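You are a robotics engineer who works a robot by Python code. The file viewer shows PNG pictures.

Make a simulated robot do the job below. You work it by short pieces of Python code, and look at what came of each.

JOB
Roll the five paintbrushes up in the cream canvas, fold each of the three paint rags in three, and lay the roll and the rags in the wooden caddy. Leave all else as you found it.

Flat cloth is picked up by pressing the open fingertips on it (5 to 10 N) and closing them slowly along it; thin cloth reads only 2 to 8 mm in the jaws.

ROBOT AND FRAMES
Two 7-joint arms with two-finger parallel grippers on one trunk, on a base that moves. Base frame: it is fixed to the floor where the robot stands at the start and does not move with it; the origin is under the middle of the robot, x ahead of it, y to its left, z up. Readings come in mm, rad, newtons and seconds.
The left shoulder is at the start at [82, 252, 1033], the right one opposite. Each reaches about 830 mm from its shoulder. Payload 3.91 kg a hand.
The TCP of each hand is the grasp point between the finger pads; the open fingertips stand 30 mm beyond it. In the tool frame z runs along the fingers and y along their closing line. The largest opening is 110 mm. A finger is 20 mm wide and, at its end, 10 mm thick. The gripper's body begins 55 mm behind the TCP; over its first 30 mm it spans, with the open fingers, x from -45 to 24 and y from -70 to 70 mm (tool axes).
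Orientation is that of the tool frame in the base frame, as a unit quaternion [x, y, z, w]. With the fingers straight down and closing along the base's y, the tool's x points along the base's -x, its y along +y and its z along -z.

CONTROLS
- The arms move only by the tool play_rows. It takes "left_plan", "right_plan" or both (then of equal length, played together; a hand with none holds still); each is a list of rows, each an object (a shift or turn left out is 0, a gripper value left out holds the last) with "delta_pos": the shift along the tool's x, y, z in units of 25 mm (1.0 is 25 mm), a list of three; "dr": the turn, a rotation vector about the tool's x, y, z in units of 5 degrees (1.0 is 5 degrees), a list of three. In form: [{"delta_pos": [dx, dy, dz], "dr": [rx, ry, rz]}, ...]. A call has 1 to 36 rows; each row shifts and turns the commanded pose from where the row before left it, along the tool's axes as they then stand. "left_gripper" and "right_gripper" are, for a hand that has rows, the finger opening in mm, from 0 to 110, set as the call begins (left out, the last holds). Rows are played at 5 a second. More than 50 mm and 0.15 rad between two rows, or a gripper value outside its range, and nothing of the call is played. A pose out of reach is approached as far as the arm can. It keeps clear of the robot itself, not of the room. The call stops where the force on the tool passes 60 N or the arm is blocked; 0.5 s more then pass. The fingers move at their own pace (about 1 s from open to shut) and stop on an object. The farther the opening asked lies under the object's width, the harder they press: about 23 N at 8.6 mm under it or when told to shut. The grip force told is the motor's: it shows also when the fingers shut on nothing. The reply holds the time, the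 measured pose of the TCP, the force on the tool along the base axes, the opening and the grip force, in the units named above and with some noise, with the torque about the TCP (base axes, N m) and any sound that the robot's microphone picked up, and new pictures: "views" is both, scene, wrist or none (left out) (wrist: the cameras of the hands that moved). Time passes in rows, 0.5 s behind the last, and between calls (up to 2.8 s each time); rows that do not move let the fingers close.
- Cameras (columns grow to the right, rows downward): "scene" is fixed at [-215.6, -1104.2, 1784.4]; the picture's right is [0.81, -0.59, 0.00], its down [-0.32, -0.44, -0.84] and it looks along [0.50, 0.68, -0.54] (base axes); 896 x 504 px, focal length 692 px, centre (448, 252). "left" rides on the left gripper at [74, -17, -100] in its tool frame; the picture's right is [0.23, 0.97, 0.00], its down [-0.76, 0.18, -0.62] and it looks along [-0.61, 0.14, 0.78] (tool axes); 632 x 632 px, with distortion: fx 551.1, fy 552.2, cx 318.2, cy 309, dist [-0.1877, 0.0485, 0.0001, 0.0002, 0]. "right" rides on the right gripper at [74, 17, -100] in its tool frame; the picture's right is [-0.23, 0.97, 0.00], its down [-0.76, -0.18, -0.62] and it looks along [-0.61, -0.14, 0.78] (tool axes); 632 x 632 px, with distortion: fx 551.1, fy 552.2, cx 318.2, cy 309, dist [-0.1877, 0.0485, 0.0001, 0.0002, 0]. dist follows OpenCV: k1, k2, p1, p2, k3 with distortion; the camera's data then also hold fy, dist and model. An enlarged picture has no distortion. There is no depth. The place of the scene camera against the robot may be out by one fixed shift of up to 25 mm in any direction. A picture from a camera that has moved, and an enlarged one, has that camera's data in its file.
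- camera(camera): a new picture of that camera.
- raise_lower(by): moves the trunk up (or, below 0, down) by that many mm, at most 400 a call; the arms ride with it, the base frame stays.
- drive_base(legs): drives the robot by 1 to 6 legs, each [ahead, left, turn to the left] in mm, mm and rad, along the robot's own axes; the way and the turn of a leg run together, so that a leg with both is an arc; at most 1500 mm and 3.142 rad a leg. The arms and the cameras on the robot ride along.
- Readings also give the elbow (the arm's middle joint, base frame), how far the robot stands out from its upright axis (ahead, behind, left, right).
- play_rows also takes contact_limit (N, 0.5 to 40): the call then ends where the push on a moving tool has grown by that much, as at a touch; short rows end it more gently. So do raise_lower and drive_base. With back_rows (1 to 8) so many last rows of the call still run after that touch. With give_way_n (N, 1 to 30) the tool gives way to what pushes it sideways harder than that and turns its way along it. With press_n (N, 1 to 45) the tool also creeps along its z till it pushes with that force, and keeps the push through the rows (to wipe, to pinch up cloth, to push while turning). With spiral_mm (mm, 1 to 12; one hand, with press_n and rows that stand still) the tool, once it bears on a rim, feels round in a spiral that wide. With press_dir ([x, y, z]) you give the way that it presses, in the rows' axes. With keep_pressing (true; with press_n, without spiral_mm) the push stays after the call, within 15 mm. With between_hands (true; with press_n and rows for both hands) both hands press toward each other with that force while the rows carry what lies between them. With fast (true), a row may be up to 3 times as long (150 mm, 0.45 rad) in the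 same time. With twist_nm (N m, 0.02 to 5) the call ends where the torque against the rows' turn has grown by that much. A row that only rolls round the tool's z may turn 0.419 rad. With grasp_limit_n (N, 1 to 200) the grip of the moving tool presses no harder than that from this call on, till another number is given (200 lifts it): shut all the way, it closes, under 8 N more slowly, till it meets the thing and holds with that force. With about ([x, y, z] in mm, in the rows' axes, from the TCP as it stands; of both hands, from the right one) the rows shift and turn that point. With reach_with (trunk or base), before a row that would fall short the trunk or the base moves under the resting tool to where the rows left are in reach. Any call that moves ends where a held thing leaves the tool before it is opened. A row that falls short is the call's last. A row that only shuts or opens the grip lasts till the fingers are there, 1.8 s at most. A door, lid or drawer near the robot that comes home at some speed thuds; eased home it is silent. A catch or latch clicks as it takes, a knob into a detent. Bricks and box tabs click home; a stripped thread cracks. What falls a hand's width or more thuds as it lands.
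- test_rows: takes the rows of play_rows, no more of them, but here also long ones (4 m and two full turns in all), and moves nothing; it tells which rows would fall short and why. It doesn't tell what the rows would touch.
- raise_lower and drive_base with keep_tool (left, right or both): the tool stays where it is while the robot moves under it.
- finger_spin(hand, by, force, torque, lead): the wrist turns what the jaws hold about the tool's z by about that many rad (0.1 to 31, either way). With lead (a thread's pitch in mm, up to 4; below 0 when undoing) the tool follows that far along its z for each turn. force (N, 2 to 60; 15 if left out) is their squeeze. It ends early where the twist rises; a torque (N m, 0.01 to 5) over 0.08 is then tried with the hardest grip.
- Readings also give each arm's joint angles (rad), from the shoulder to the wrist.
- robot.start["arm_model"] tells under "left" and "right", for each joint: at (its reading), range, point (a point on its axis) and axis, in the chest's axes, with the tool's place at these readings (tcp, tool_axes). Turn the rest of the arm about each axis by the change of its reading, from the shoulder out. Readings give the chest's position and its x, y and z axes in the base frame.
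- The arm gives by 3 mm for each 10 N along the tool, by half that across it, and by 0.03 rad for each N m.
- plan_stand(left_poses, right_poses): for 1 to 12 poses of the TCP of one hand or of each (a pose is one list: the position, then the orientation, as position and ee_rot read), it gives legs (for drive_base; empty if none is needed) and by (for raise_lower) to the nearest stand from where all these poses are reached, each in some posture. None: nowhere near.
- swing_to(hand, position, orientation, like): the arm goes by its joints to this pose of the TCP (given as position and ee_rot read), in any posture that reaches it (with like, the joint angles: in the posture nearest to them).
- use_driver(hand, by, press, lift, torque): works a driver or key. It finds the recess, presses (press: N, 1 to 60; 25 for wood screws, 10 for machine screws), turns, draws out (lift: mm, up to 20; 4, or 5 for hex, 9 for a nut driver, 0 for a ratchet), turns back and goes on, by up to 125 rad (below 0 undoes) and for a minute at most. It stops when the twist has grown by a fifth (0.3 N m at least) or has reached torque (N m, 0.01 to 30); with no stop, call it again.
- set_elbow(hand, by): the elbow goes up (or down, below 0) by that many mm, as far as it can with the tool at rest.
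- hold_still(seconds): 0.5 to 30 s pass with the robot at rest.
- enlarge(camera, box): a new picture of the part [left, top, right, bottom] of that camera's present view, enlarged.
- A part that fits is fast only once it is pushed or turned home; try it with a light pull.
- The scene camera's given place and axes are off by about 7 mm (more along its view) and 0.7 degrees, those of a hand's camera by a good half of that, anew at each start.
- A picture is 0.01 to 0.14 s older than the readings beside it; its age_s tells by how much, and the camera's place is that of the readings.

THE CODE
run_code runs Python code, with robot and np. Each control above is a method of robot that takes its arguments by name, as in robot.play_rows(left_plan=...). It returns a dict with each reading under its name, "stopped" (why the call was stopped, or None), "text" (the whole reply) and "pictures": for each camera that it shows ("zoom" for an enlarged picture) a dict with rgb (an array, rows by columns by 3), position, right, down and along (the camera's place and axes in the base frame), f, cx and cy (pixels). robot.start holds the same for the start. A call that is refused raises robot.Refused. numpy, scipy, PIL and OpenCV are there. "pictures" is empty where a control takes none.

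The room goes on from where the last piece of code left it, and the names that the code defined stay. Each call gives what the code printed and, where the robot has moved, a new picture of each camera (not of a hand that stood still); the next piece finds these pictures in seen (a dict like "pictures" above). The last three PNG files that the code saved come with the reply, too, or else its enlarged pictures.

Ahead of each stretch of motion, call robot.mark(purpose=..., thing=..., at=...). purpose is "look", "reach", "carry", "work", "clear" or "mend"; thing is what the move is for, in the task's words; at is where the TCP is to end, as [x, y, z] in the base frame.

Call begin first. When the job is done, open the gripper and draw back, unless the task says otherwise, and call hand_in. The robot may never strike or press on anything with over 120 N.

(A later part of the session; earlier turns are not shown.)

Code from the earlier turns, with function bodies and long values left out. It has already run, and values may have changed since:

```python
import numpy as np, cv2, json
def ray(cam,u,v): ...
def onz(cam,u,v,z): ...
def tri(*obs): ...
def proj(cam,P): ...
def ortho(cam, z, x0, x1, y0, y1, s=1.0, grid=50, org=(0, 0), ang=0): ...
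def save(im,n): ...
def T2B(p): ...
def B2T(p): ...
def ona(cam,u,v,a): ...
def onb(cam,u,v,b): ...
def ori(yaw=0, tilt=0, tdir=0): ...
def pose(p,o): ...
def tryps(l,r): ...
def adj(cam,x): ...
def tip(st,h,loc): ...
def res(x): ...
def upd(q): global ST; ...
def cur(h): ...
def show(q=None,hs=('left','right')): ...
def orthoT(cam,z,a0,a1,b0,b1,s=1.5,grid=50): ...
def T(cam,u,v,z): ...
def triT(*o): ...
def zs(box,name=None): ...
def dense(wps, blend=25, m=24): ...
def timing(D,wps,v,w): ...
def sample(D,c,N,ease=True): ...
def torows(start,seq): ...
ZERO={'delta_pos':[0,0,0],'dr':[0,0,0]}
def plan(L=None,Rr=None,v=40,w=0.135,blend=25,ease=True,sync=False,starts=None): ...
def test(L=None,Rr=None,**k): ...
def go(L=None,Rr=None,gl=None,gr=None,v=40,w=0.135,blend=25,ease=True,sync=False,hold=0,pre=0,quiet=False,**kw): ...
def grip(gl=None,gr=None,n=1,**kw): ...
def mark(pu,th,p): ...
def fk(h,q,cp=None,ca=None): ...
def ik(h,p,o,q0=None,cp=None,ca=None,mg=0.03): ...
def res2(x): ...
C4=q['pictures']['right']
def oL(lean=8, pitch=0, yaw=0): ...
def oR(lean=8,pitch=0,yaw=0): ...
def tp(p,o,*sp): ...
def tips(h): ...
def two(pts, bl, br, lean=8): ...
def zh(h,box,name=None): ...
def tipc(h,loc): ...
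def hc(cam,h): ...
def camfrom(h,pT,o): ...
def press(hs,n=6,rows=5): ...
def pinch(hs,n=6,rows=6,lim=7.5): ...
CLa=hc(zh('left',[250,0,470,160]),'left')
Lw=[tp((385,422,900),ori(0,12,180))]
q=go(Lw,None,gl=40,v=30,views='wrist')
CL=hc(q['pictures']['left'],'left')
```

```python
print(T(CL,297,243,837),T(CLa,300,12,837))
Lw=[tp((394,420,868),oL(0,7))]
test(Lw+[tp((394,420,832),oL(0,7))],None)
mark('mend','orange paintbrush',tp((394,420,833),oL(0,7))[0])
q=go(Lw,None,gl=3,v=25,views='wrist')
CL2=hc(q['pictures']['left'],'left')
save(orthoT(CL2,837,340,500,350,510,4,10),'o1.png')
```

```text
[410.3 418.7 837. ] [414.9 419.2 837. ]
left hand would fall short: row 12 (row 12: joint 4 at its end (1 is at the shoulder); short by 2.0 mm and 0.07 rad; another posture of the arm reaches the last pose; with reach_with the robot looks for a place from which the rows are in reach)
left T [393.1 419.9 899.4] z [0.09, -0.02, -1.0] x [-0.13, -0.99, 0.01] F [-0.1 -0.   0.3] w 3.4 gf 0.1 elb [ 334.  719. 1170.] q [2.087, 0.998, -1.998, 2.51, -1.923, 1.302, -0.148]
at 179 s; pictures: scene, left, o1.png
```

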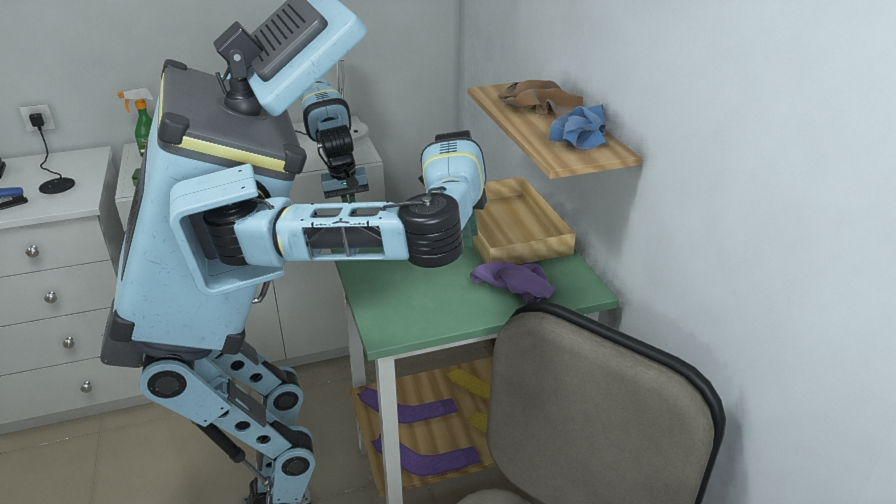

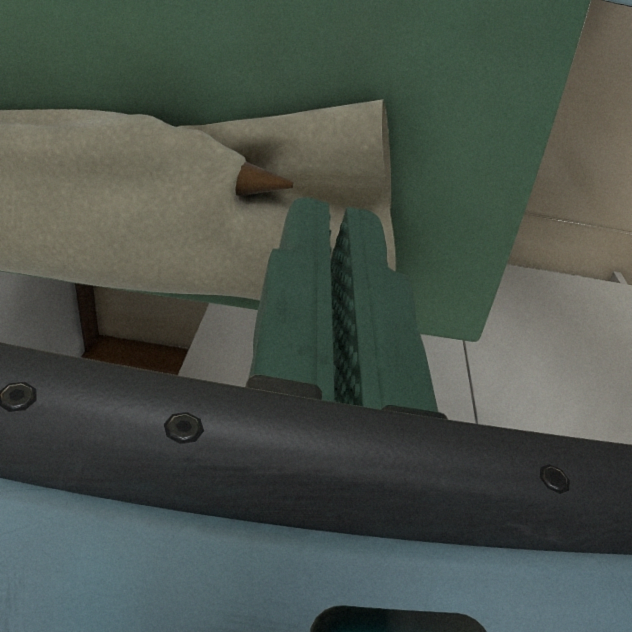

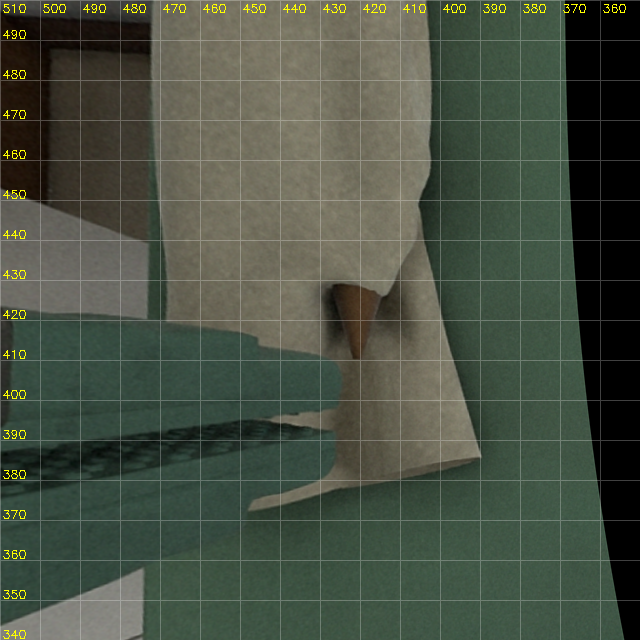

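```python
print('tip',triT((CL2,293,184),(CL,297,243)))
q=go([tp((395,420,836),oL(0,5))],None,v=10,quiet=True)
press(['left'],n=3,rows=4)
q=upd(robot.play_rows(left_plan=[ZERO]*3,left_gripper=30,press_n=3,views='wrist'));show(q,['left'])
ZL=hc(zh('left',[150,60,450,360],'z1.png'),'left')
```

```text
tip (array([409.4, 418.7, 840.7]), [0.4, 0.4])
left T [392.  419.4 862.1] z [0.09, -0.0, -1.0] x [0.0, -1.0, 0.0] F [-0.2  0.6  2.4] w 2.0 gf 0.1 elb [ 343.  712. 1150.] q [1.995, 0.96, -2.046, 2.461, -2.039, 1.274, 0.012]
[array([394.7, 419.3, 832.2])]
left T [392.1 419.3 860.9] z [0.08, -0.0, -1.0] x [0.0, -1.0, 0.0] F [-1.2  1.1  3.4] w 30.3 gf 0.1 elb [ 343.  711. 1150.] q [1.993, 0.956, -2.046, 2.456, -2.037, 1.272, 0.01]
at 184 s; pictures: scene, left, z1.png
```

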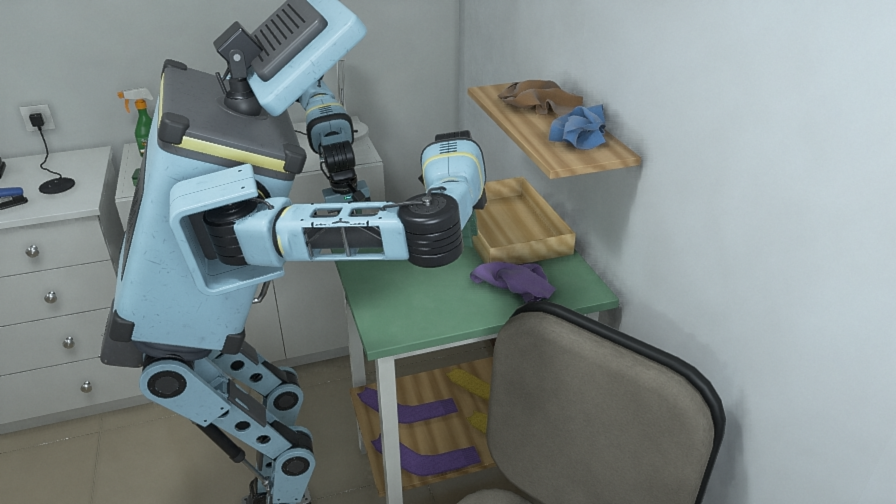

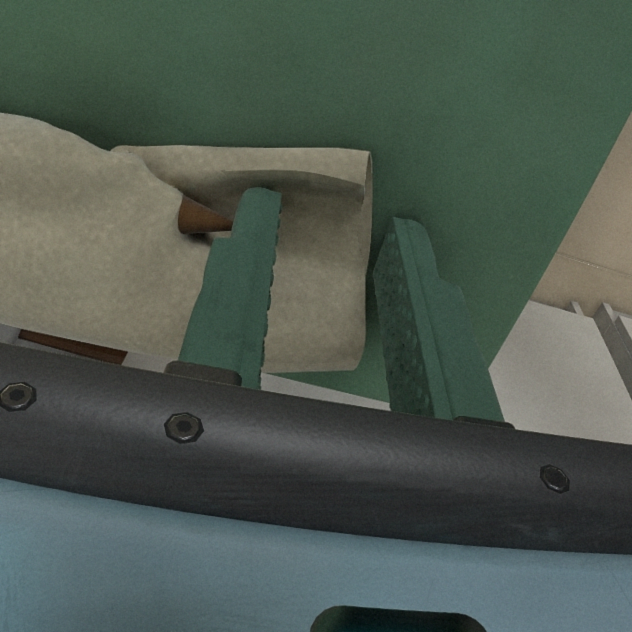

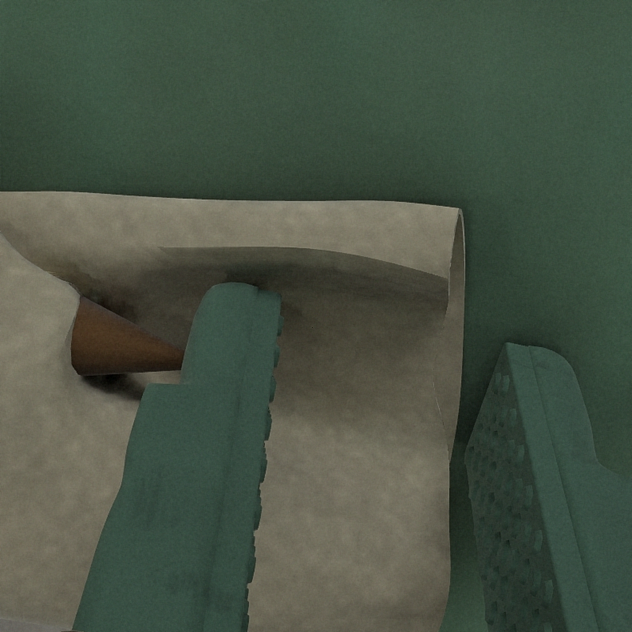

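```python
q=go([tp((393.5,419.5,835.2),oL(0,5),3),tp((414,420,835.2),oL(0,5),4)],None,blend=1,views='wrist')
ZL=hc(zh('left',[150,60,450,360],'z1.png'),'left')
CL2=hc(q['pictures']['left'],'left')
save(orthoT(CL2,838,340,500,350,510,4,10),'o1.png')
```

```text
left T [412.  420.5 864. ] z [0.09, 0.0, -1.0] x [-0.0, -1.0, -0.0] F [-0.4  0.2  0.3] w 29.9 gf 0.1 elb [ 347.  708. 1153.] q [2.005, 0.946, -2.025, 2.402, -1.995, 1.271, -0.047]
at 186 s; pictures: scene, left, z1.png, o1.png
```

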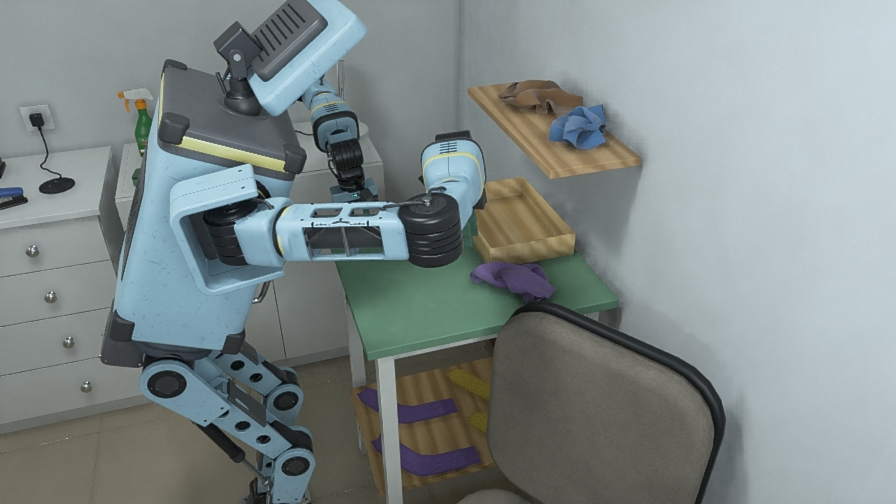

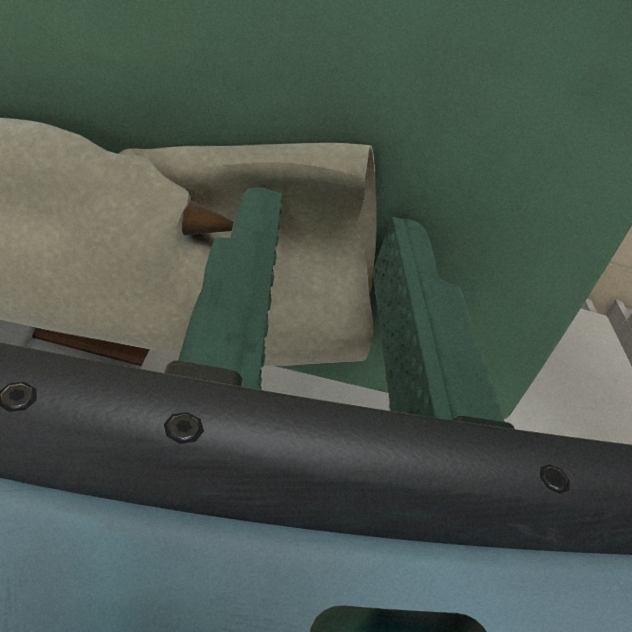

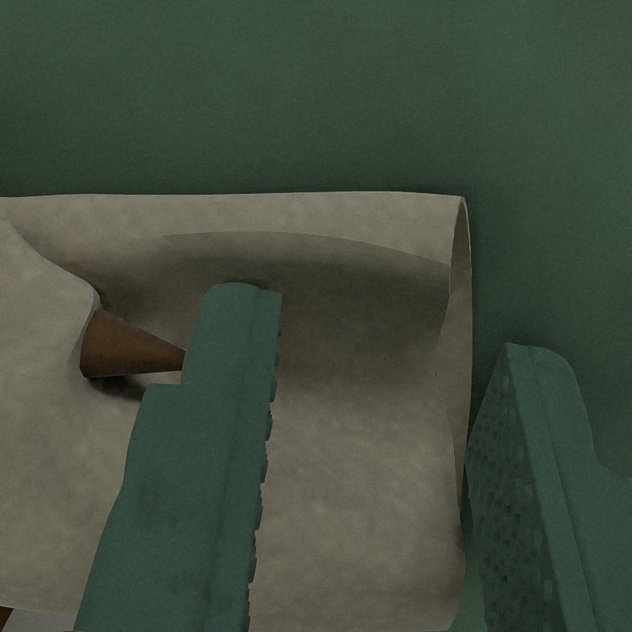

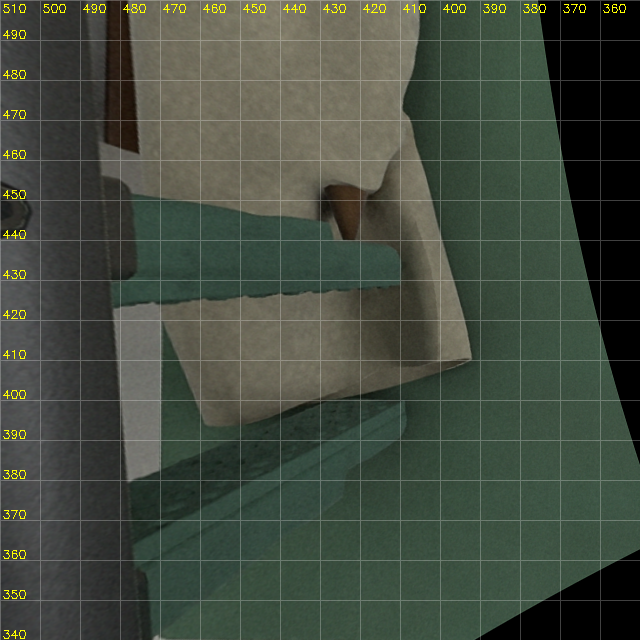

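```python
q=go([tp((412,420,850),oL(0,7))],None,v=10,quiet=True)
Lw=[tp((425,422,850),oL(0,11)),tp((425,422,837),oL(0,11),8)]
test(Lw,None)
q=go(Lw,None,v=10,gl=7,blend=3,quiet=True)
press(['left'],n=5,rows=4)
ZL=hc(zh('left',[150,60,450,360],'z1.png'),'left')
```

```text
every row is in reach
left T [420.5 422.2 862.9] z [0.19, -0.01, -0.98] x [-0.0, -1.0, 0.01] F [0.3 0.3 3.2] w 6.1 gf 0.0 elb [ 341.  712. 1147.] q [1.977, 0.967, -2.019, 2.429, -2.135, 1.272, 0.005]
[array([426.1, 422. , 833.4])]
at 190 s; pictures: scene, left, z1.png
```

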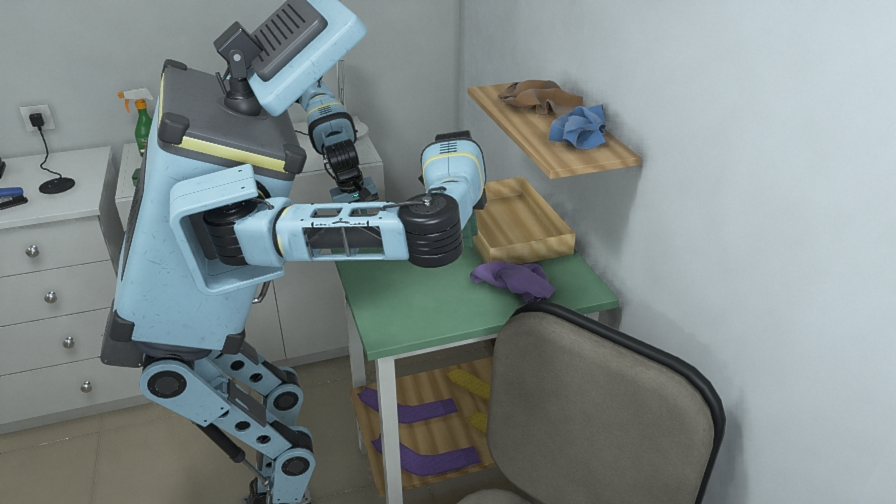

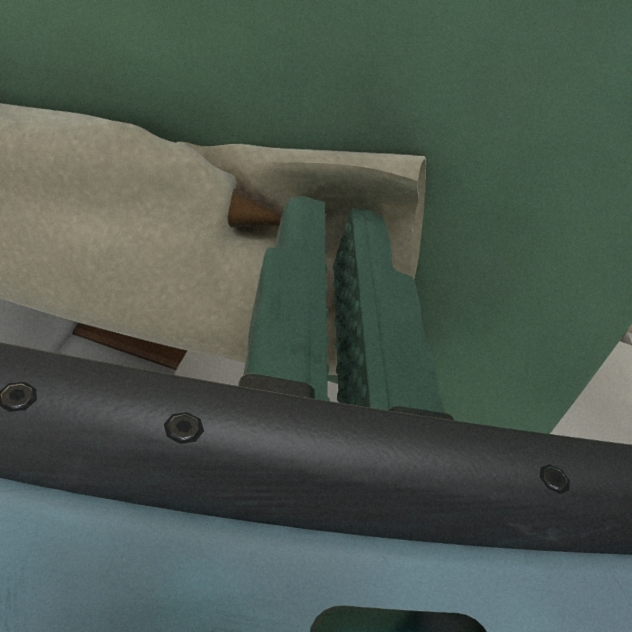

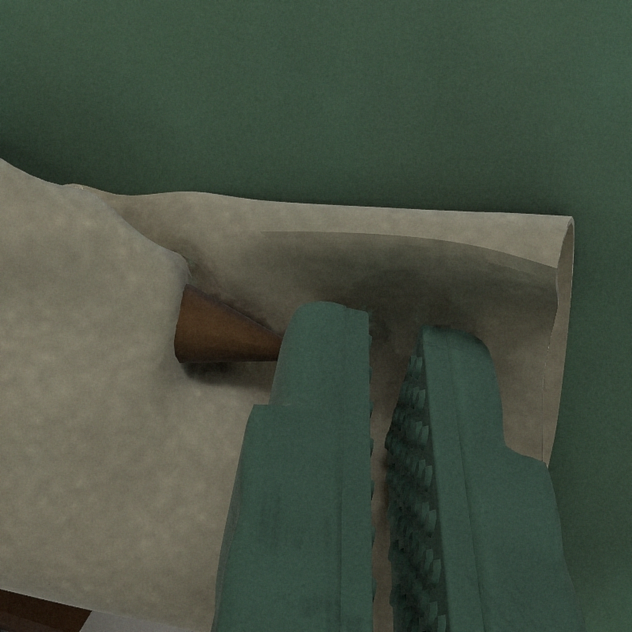

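```python
t=tips('left')
q=go([tp(t,oL(0,7))],None,gl=26,press_n=5,hold=2,views='wrist')
print(tips('left'))
ZL=hc(zh('left',[150,60,450,360],'z1.png'),'left')
```

```text
left T [423.1 421.6 863.5] z [0.13, 0.0, -0.99] x [-0.0, -1.0, -0.0] F [1.  0.2 3.3] w 25.5 gf 0.1 elb [ 346.  708. 1150.] q [1.99, 0.949, -2.005, 2.386, -2.032, 1.272, -0.049]
[426.89 421.67 833.74]
at 191 s; pictures: scene, left, z1.png
```

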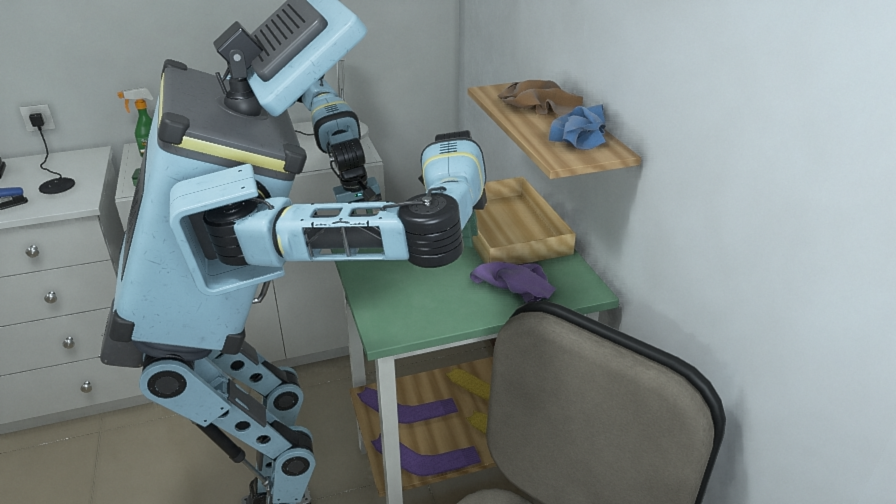

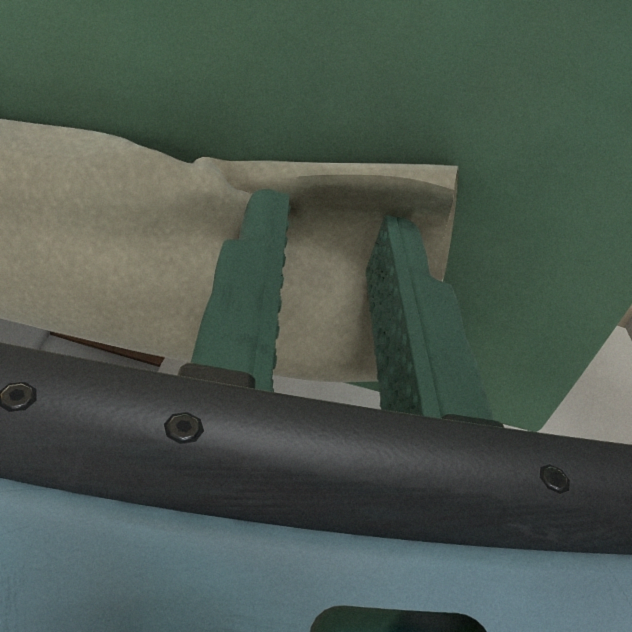

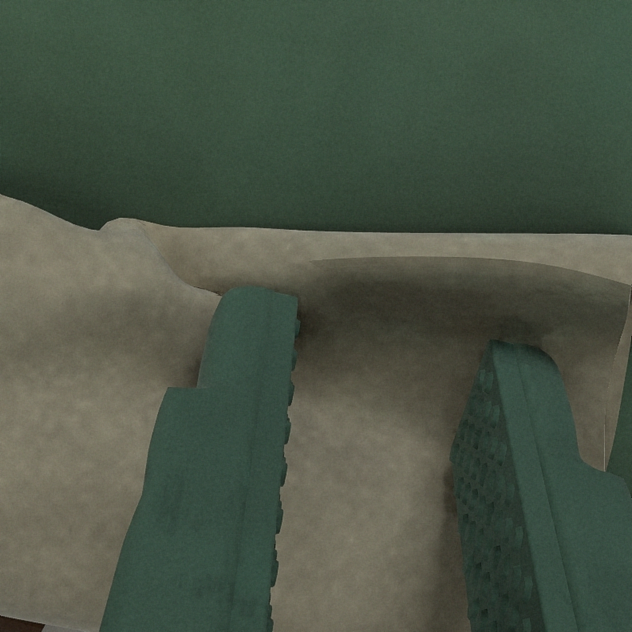

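```python
t=tips('left')
q=go([tp(t+np.array([-10,0,0]),oL(0,6))],None,gl=32,press_n=4,v=4,pre=1,quiet=True)
t=tips('left')
Lw=[tp(t+np.array([-3,0,35]),oL(0,4),12),tp((440,395,960),oL(0,0,-70),30)]
mark('clear','canvas roll',Lw[-1][0])
q=go(Lw,None,views='wrist')
CL=hc(q['pictures']['left'],'left')
save(orthoT(CL,842,330,680,320,520,2.5,25),'o1.png')
```

```text
left T [439.6 395.6 989.1] z [-0.0, -0.0, -1.0] x [-0.94, -0.34, 0.0] F [-0.4 -0.1  0.3] w 31.6 gf 0.0 elb [ 359.  692. 1217.] q [2.255, 0.88, -1.806, 2.307, -1.466, 1.433, -1.391]
at 196 s; pictures: scene, left, o1.png
```

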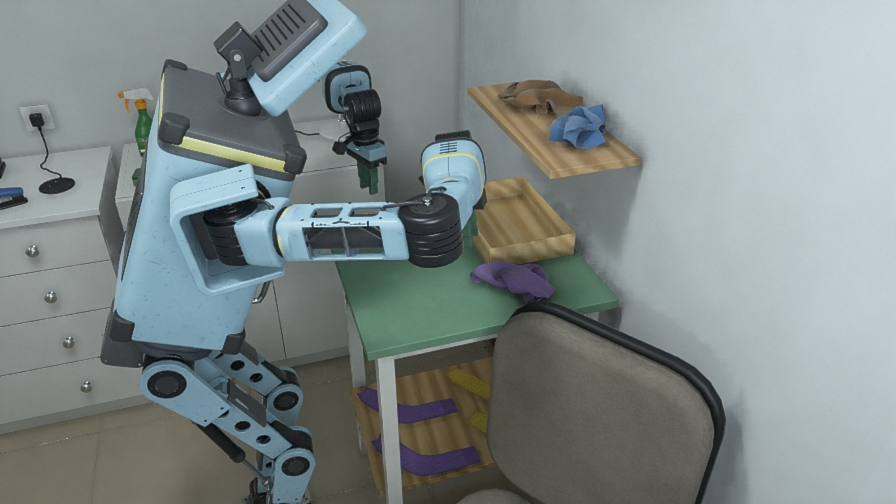

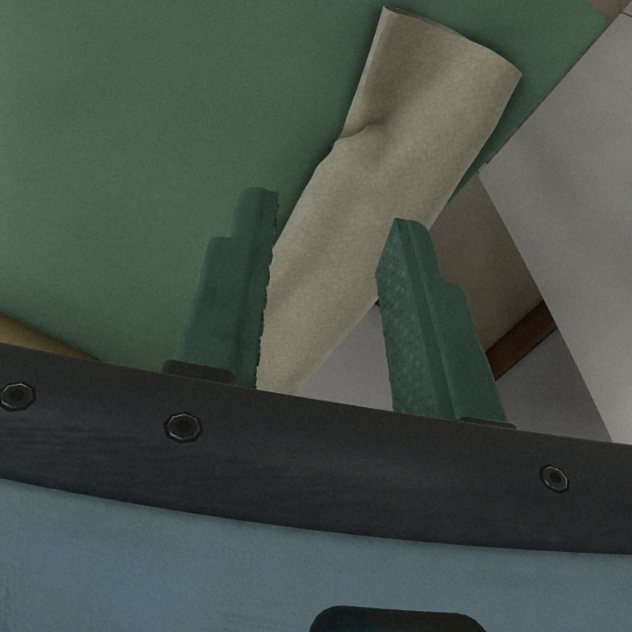

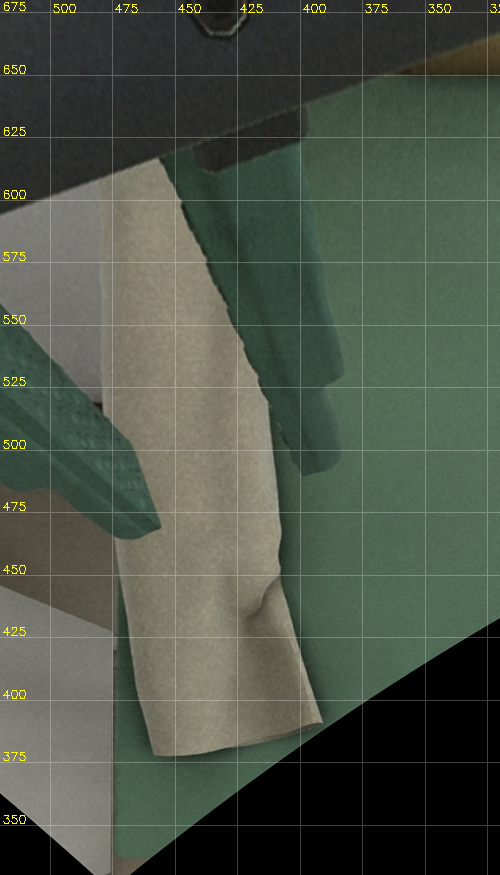

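```python
Zp=zs([465,250,565,306],'z1.png')
ZRp=hc(zh('right',[330,0,610,290],'z2.png'),'right')
```

```text
at 196 s; pictures: z1.png, z2.png
```

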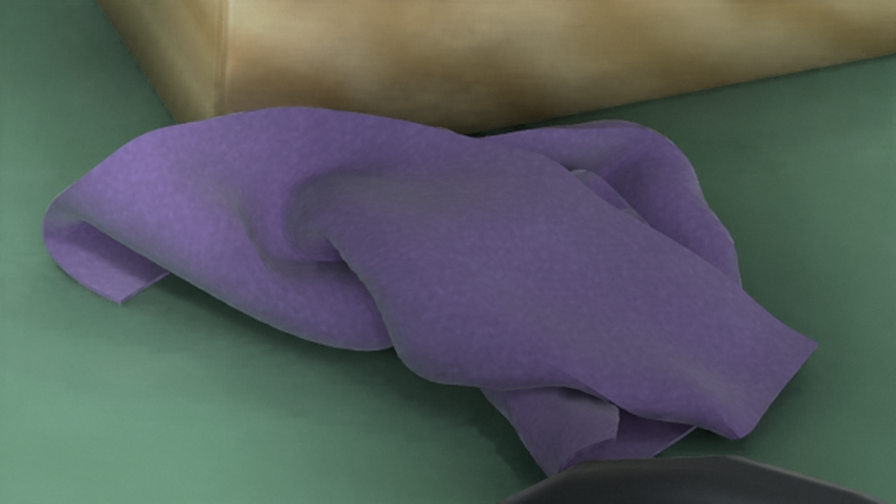

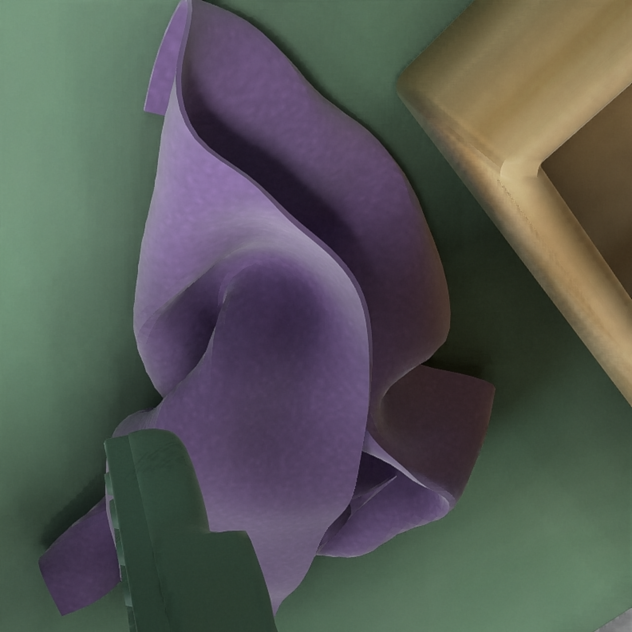

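```python
C4c=hc(C4,'right')
print('C',triT((Zp,818,345),(C4c,477,224)),triT((Zp,818,345),(ZRp,275,615)),triT((C4c,477,224),(ZRp,275,615)))
print('kink',triT((Zp,740,437),(C4c,385,185)))
print('A',triT((Zp,122,302),(ZRp,145,110)))
print('B',triT((Zp,697,425),(ZRp,63,615)),T(ZRp,63,615,836),T(ZRp,39,560,836))
print('D',T(ZRp,495,385,838))
print('edge',triT((Zp,640,222),(ZRp,325,548)))
```

```text
C (array([783.4,  30.9, 843.5]), [0.7, 0.7]) (array([783.3,  31.3, 843.1]), [1.1, 1.1]) (array([783.2,  30.9, 842.2]), [0.5, 0.5])
kink (array([750.4,   2.5, 845.6]), [2.4, 2.4])
A (array([626.6, 111.2, 836.5]), [0.5, 0.5])
B (array([723.3,  -9.5, 853.8]), [9.3, 9.3]) [725.5 -16.7 836. ] [701.6  -4.1 836. ]
D [766.3 129.2 838. ]
edge (array([748.9,  66.2, 865.8]), [0.0, 0.0])
at 196 s; pictures: none, as the robot has not moved
```

```python
oC=ori(-46,20,-46)
Rw=[tp((660,38,912),oC),tp((742,28,874),oC,25),tp((764,28,860),oC,15)]
test(None,Rw+[tp((765,28,836),oC)])
mark('reach','purple rag',tp((765,28,836),oC)[0])
q=go(None,Rw,v=35,gr=24,views='wrist')
CR=hc(q['pictures']['right'],'right')
save(orthoT(CR,846,700,840,-40,100,5,10),'o1.png')
```

```text
every row is in reach
right T [757.2  36.3 887.6] z [0.23, -0.25, -0.94] x [-0.66, 0.67, -0.34] F [-0.3  0.1  0.3] w 23.8 gf 0.1 elb [ 462.  -85. 1131.] q [1.915, 0.195, -1.777, 0.887, -1.847, 1.342, -1.569]
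at 198 s; pictures: scene, right, o1.png
```

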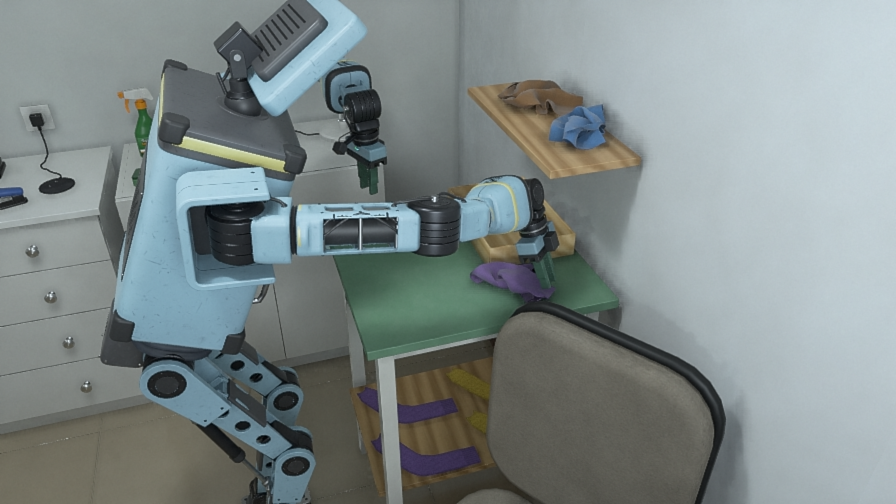

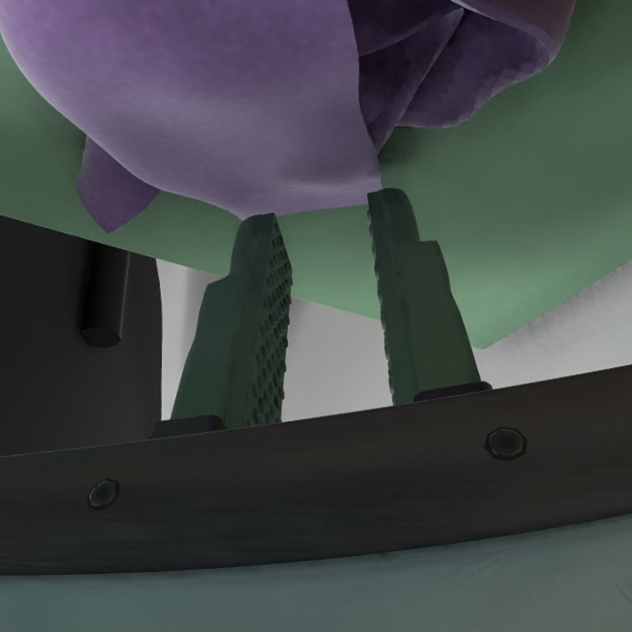

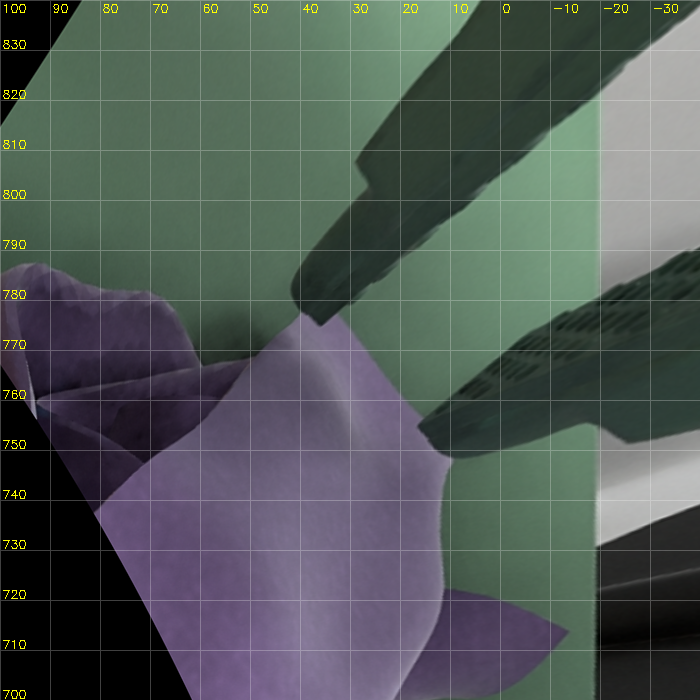

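```python
q=go(None,[tp((766.5,26.5,842),oC)],v=9,quiet=True)
press(['right'],n=6,rows=4)
mark('work','purple rag',cur('right')[0])
pinch(['right'])
ZR=hc(zh('right',[150,30,480,360],'z1.png'),'right')
```

```text
right T [760.7  32.6 867.3] z [0.25, -0.25, -0.94] x [-0.65, 0.67, -0.35] F [-0.   0.7  6.1] w 23.8 gf 0.1 elb [ 461.  -80. 1119.] q [1.88, 0.18, -1.787, 0.84, -1.866, 1.297, -1.578]
[array([768.1,  25.1, 839.2])]
right T [761.9  31.3 867.1] z [0.24, -0.25, -0.94] x [-0.65, 0.67, -0.35] F [-0.9 -0.8  5.9] w 0.0 gf 18.0 elb [ 461.  -79. 1119.] q [1.878, 0.176, -1.787, 0.829, -1.864, 1.297, -1.583]
at 203 s; pictures: scene, right, z1.png
```

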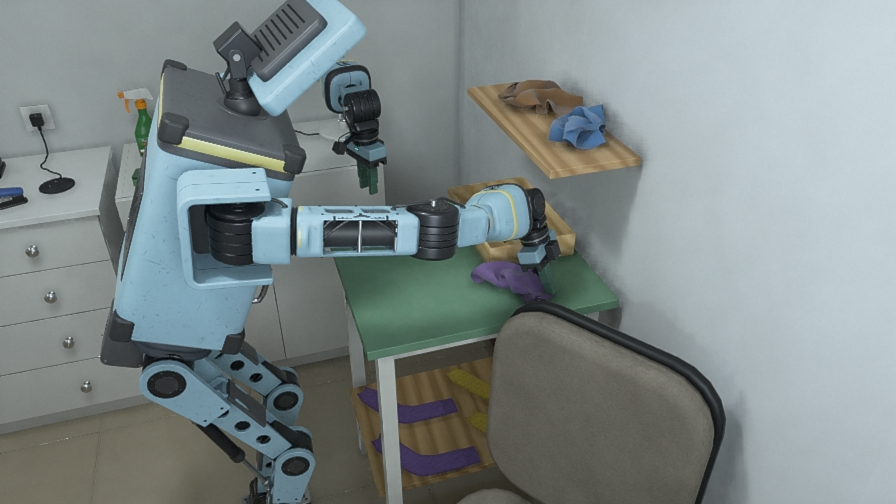

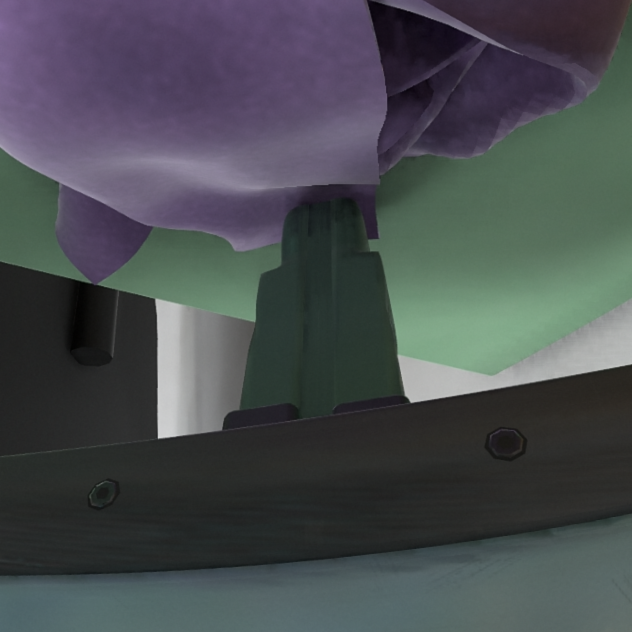

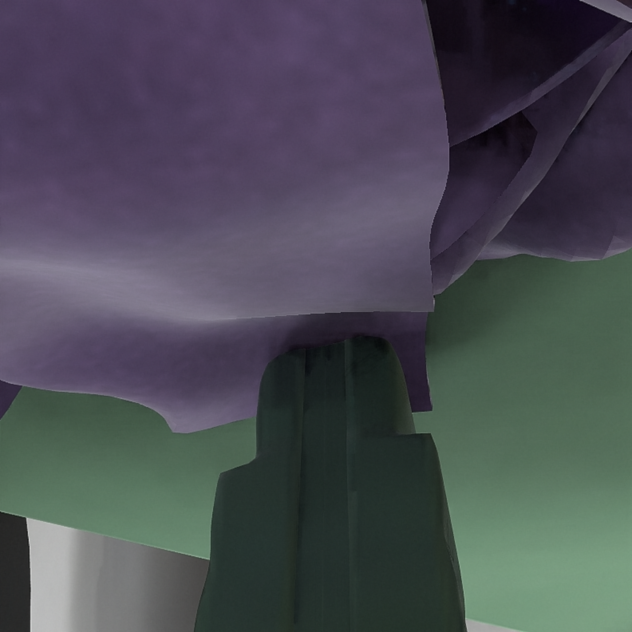

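```python
oC=ori(-46,10,-46)
mark('mend','purple rag',tp((764,26,866),oC)[0])
q=go(None,[tp((767,26,852),ori(-46,16,-46))],v=8,quiet=True)
q=go(None,[tp((762,25,866),oC)],v=8,gr=44,grasp_limit_n=200,views='wrist')
CR=hc(q['pictures']['right'],'right')
save(orthoT(CR,844,700,840,-40,100,5,10),'o1.png')
Zp=zs([505,262,575,302],'z1.png')
```

```text
right T [758.3  29.4 895.3] z [0.12, -0.13, -0.98] x [-0.68, 0.71, -0.17] F [ 0.1  0.  -0.2] w 44.5 gf 0.0 elb [ 462.  -83. 1129.] q [1.902, 0.187, -1.688, 0.742, -1.707, 1.384, -1.751]
at 205 s; pictures: scene, right, o1.png, z1.png
```

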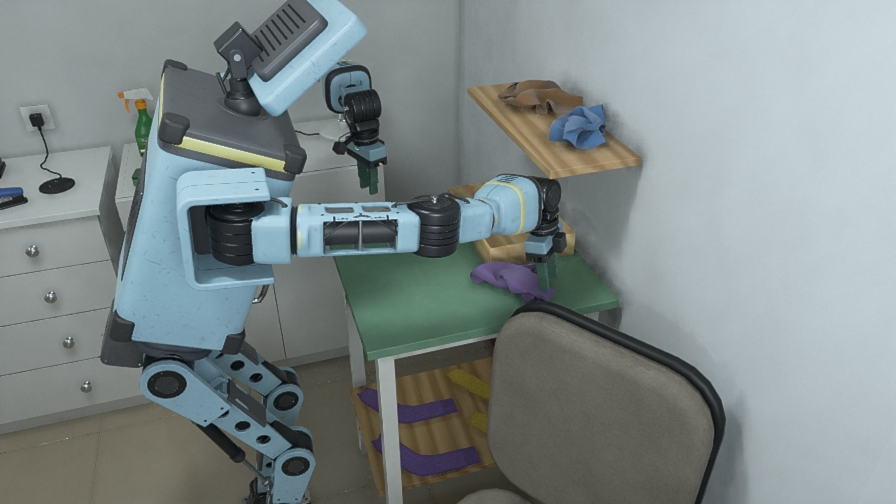

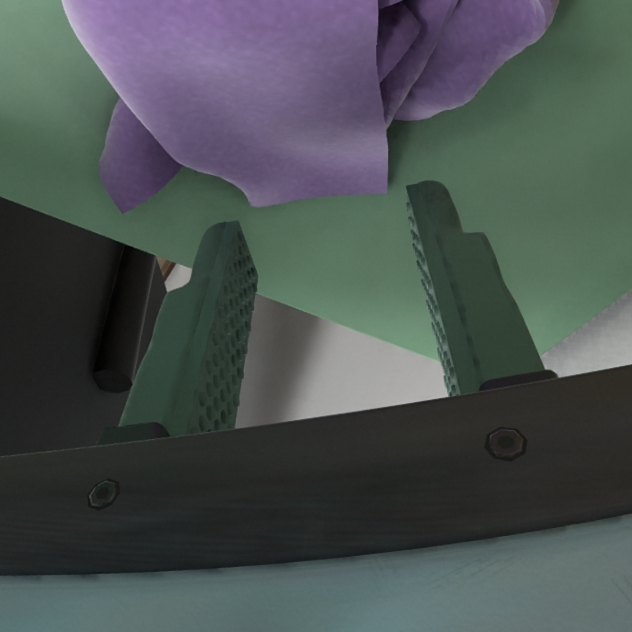

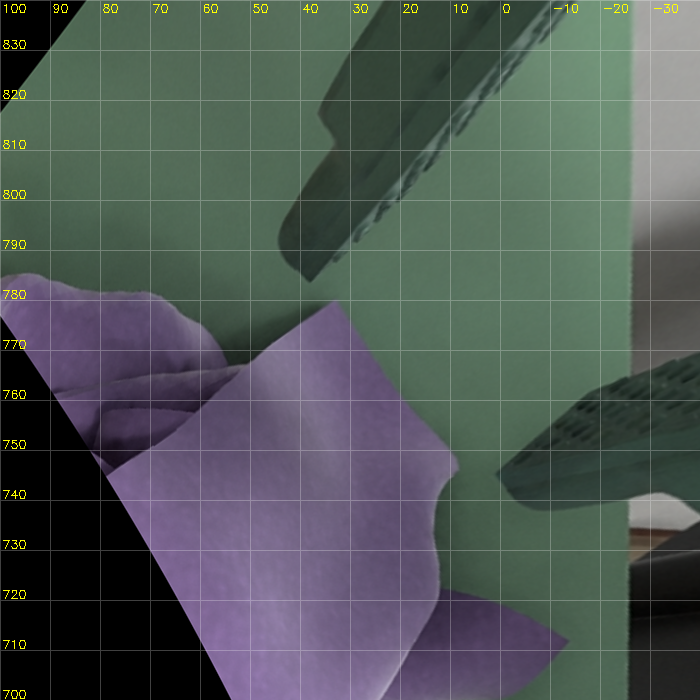

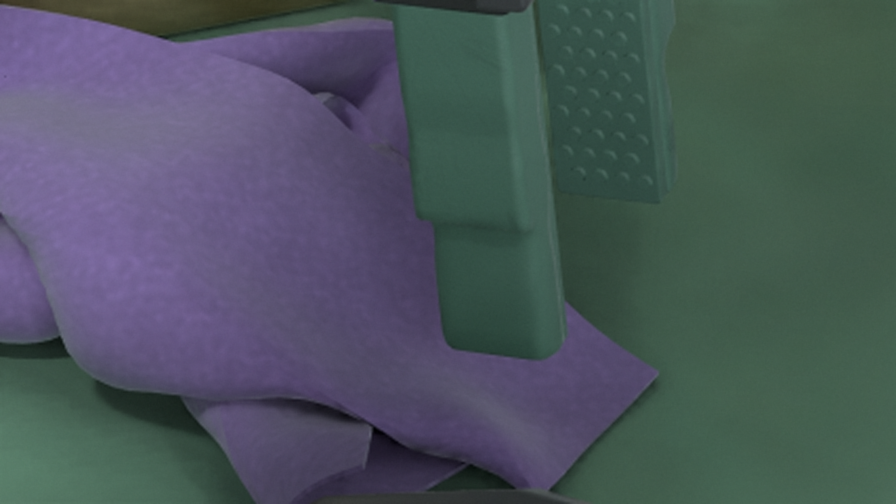

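```python
q=go(None,[tp((758,28,841),oC)],v=9,quiet=True)
press(['right'],n=5,rows=3)
mark('work','purple rag',cur('right')[0])
pinch(['right'],n=5,rows=9)
ZR=hc(zh('right',[150,30,480,360],'z1.png'),'right')
```

```text
right T [754.8  31.  867.6] z [0.12, -0.13, -0.98] x [-0.68, 0.71, -0.17] F [-0.  -0.2  4.4] w 44.5 gf 0.1 elb [ 461.  -78. 1114.] q [1.857, 0.176, -1.698, 0.724, -1.721, 1.342, -1.747]
[array([758.3,  27.1, 838.1])]
right T [754.8  30.2 867.5] z [0.12, -0.12, -0.99] x [-0.68, 0.71, -0.17] F [-0.1 -0.3  4.3] w 13.6 gf 6.3 elb [ 461.  -81. 1115.] q [1.857, 0.185, -1.695, 0.737, -1.721, 1.339, -1.74]
at 212 s; pictures: scene, right, z1.png
```

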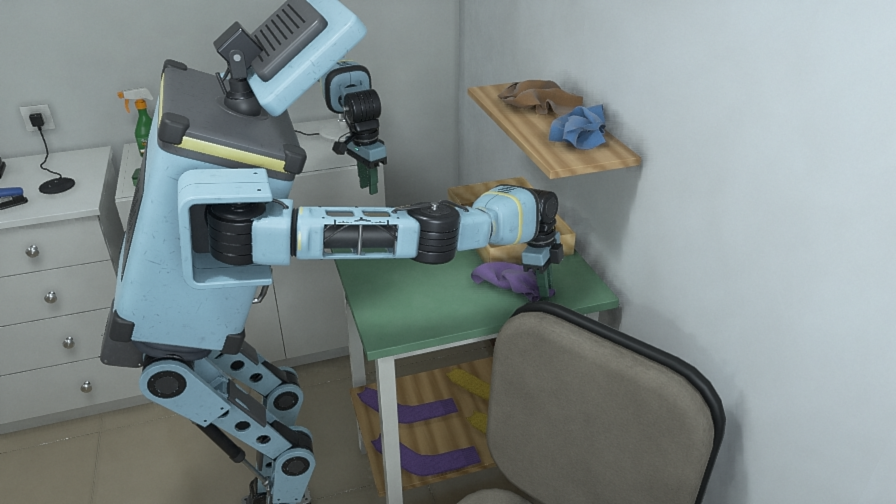

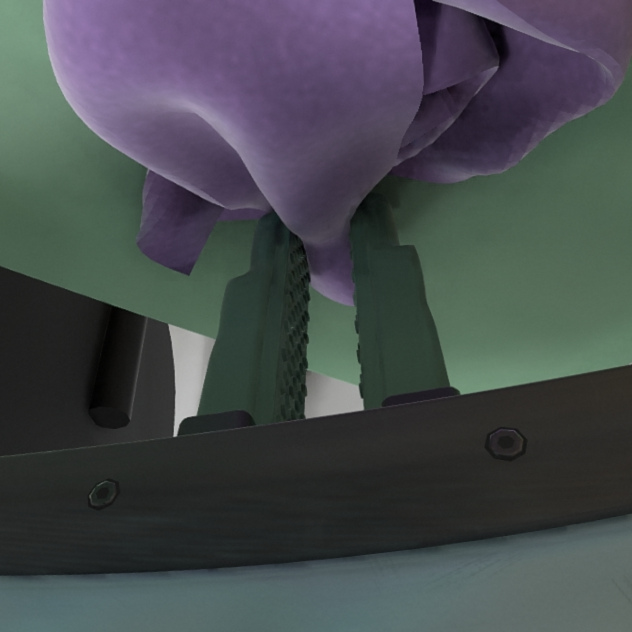

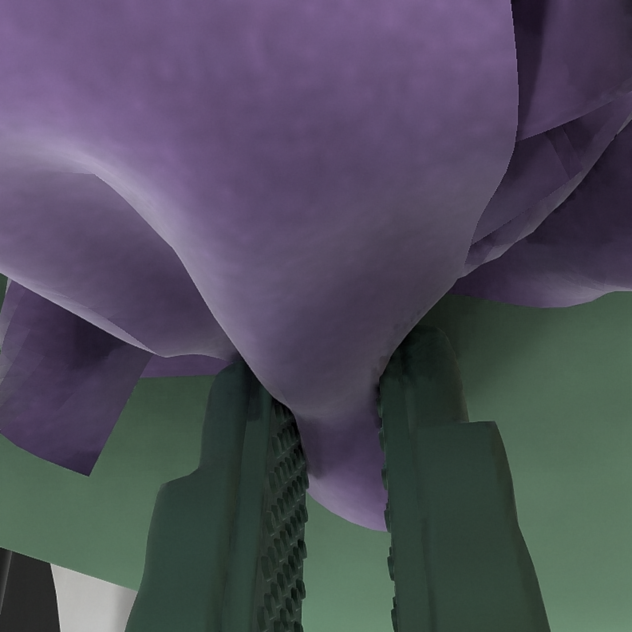

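```python
q=grip(gr=0,n=3,grasp_limit_n=22)
Rw=[tp((742,32,868),ori(-46,15,-30),20),tp((660,50,925),ori(-55,15,0),35),tp((560,110,1050),oR(25,10)),tp((520,150,1205),oR(55,0))]
test(None,Rw)
mark('carry','purple rag',Rw[-1][0])
q=go(None,Rw,blend=50,views='wrist')
Zp=zs([380,60,580,340],'z1.png')
```

```text
right T [755.2  30.4 867.4] z [0.12, -0.12, -0.98] x [-0.68, 0.71, -0.17] F [-0.3 -0.3  5.7] w 11.6 gf 22.8 elb [ 461.  -80. 1114.] q [1.857, 0.18, -1.696, 0.73, -1.723, 1.339, -1.74]
every row is in reach
right T [ 520.   124.3 1220.3] z [-0.0, 0.82, -0.58] x [-0.0, 0.58, 0.82] F [ 0.4 -0.1 -1. ] w 3.1 gf 3.7 elb [ 385. -268. 1185.] q [2.028, 0.789, -1.089, 1.89, -1.0, 1.154, -0.408]
at 217 s; pictures: scene, right, z1.png
```

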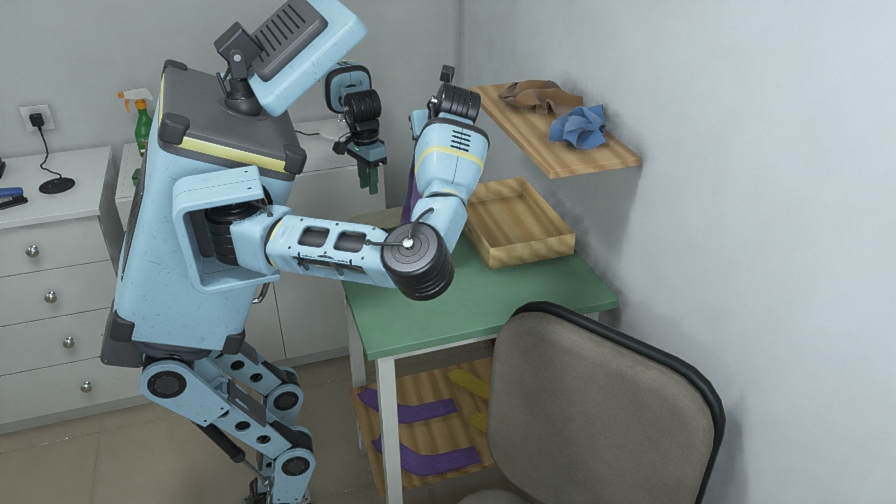

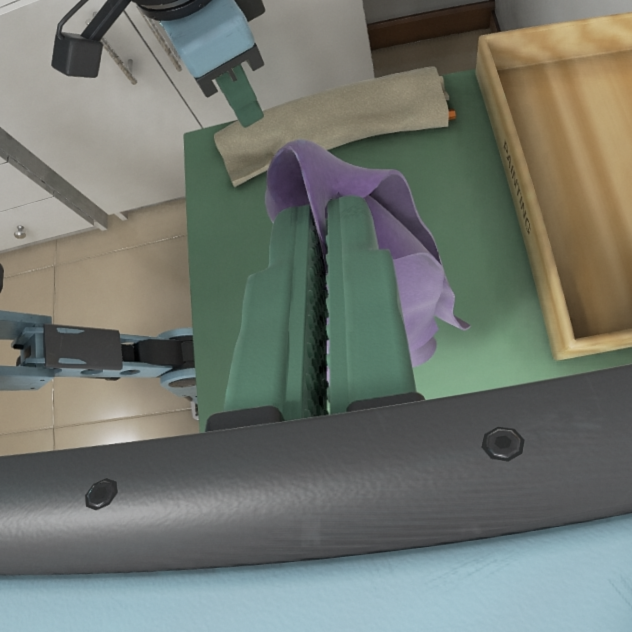

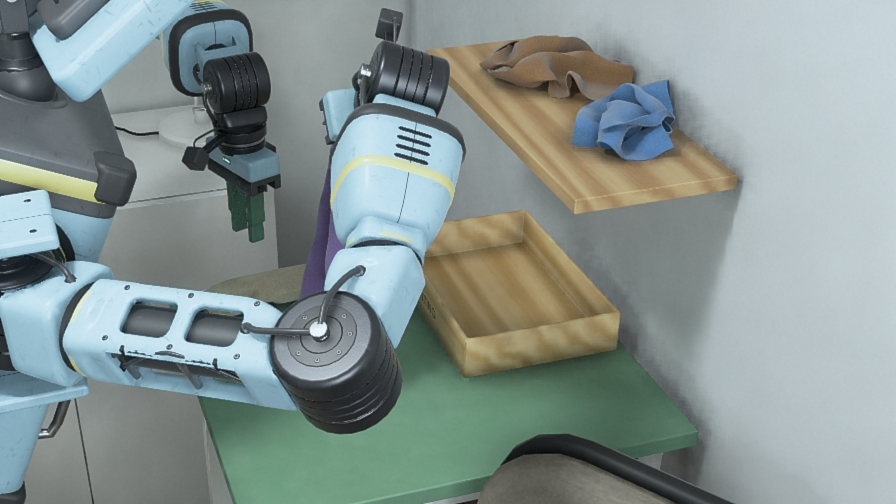

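```python
Lw=[tp((520,345,1035),oL(80))]
test(Lw,None)
mark('reach','purple rag',Lw[-1][0])
q=go(Lw,[cur('right')],gl=50,gr=0,grasp_limit_n=200,views='wrist')
CL=hc(q['pictures']['left'],'left');CR=hc(q['pictures']['right'],'right')
ZL=hc(zh('left',[100,0,520,420],'z1.png'),'left');ZR=hc(zh('right',[230,120,500,390],'z2.png'),'right')
```

```text
every row is in reach
left T [ 519.7  374.4 1039.5] z [-0.0, -0.98, -0.17] x [0.0, -0.17, 0.98] F [0.2 0.9 0.8] w 49.6 gf 0.0 elb [ 280.  749. 1122.] q [1.702, 1.175, -1.501, 1.929, -0.278, 0.799, -1.602]
right T [ 519.1  124.6 1219.8] z [-0.01, 0.82, -0.58] x [-0.0, 0.58, 0.82] F [ 0.2  0.2 -1.1] w 3.1 gf 3.6 elb [ 384. -268. 1186.] q [2.021, 0.791, -1.091, 1.894, -1.002, 1.15, -0.408]
at 223 s; pictures: scene, left, z1.png, z2.png
```

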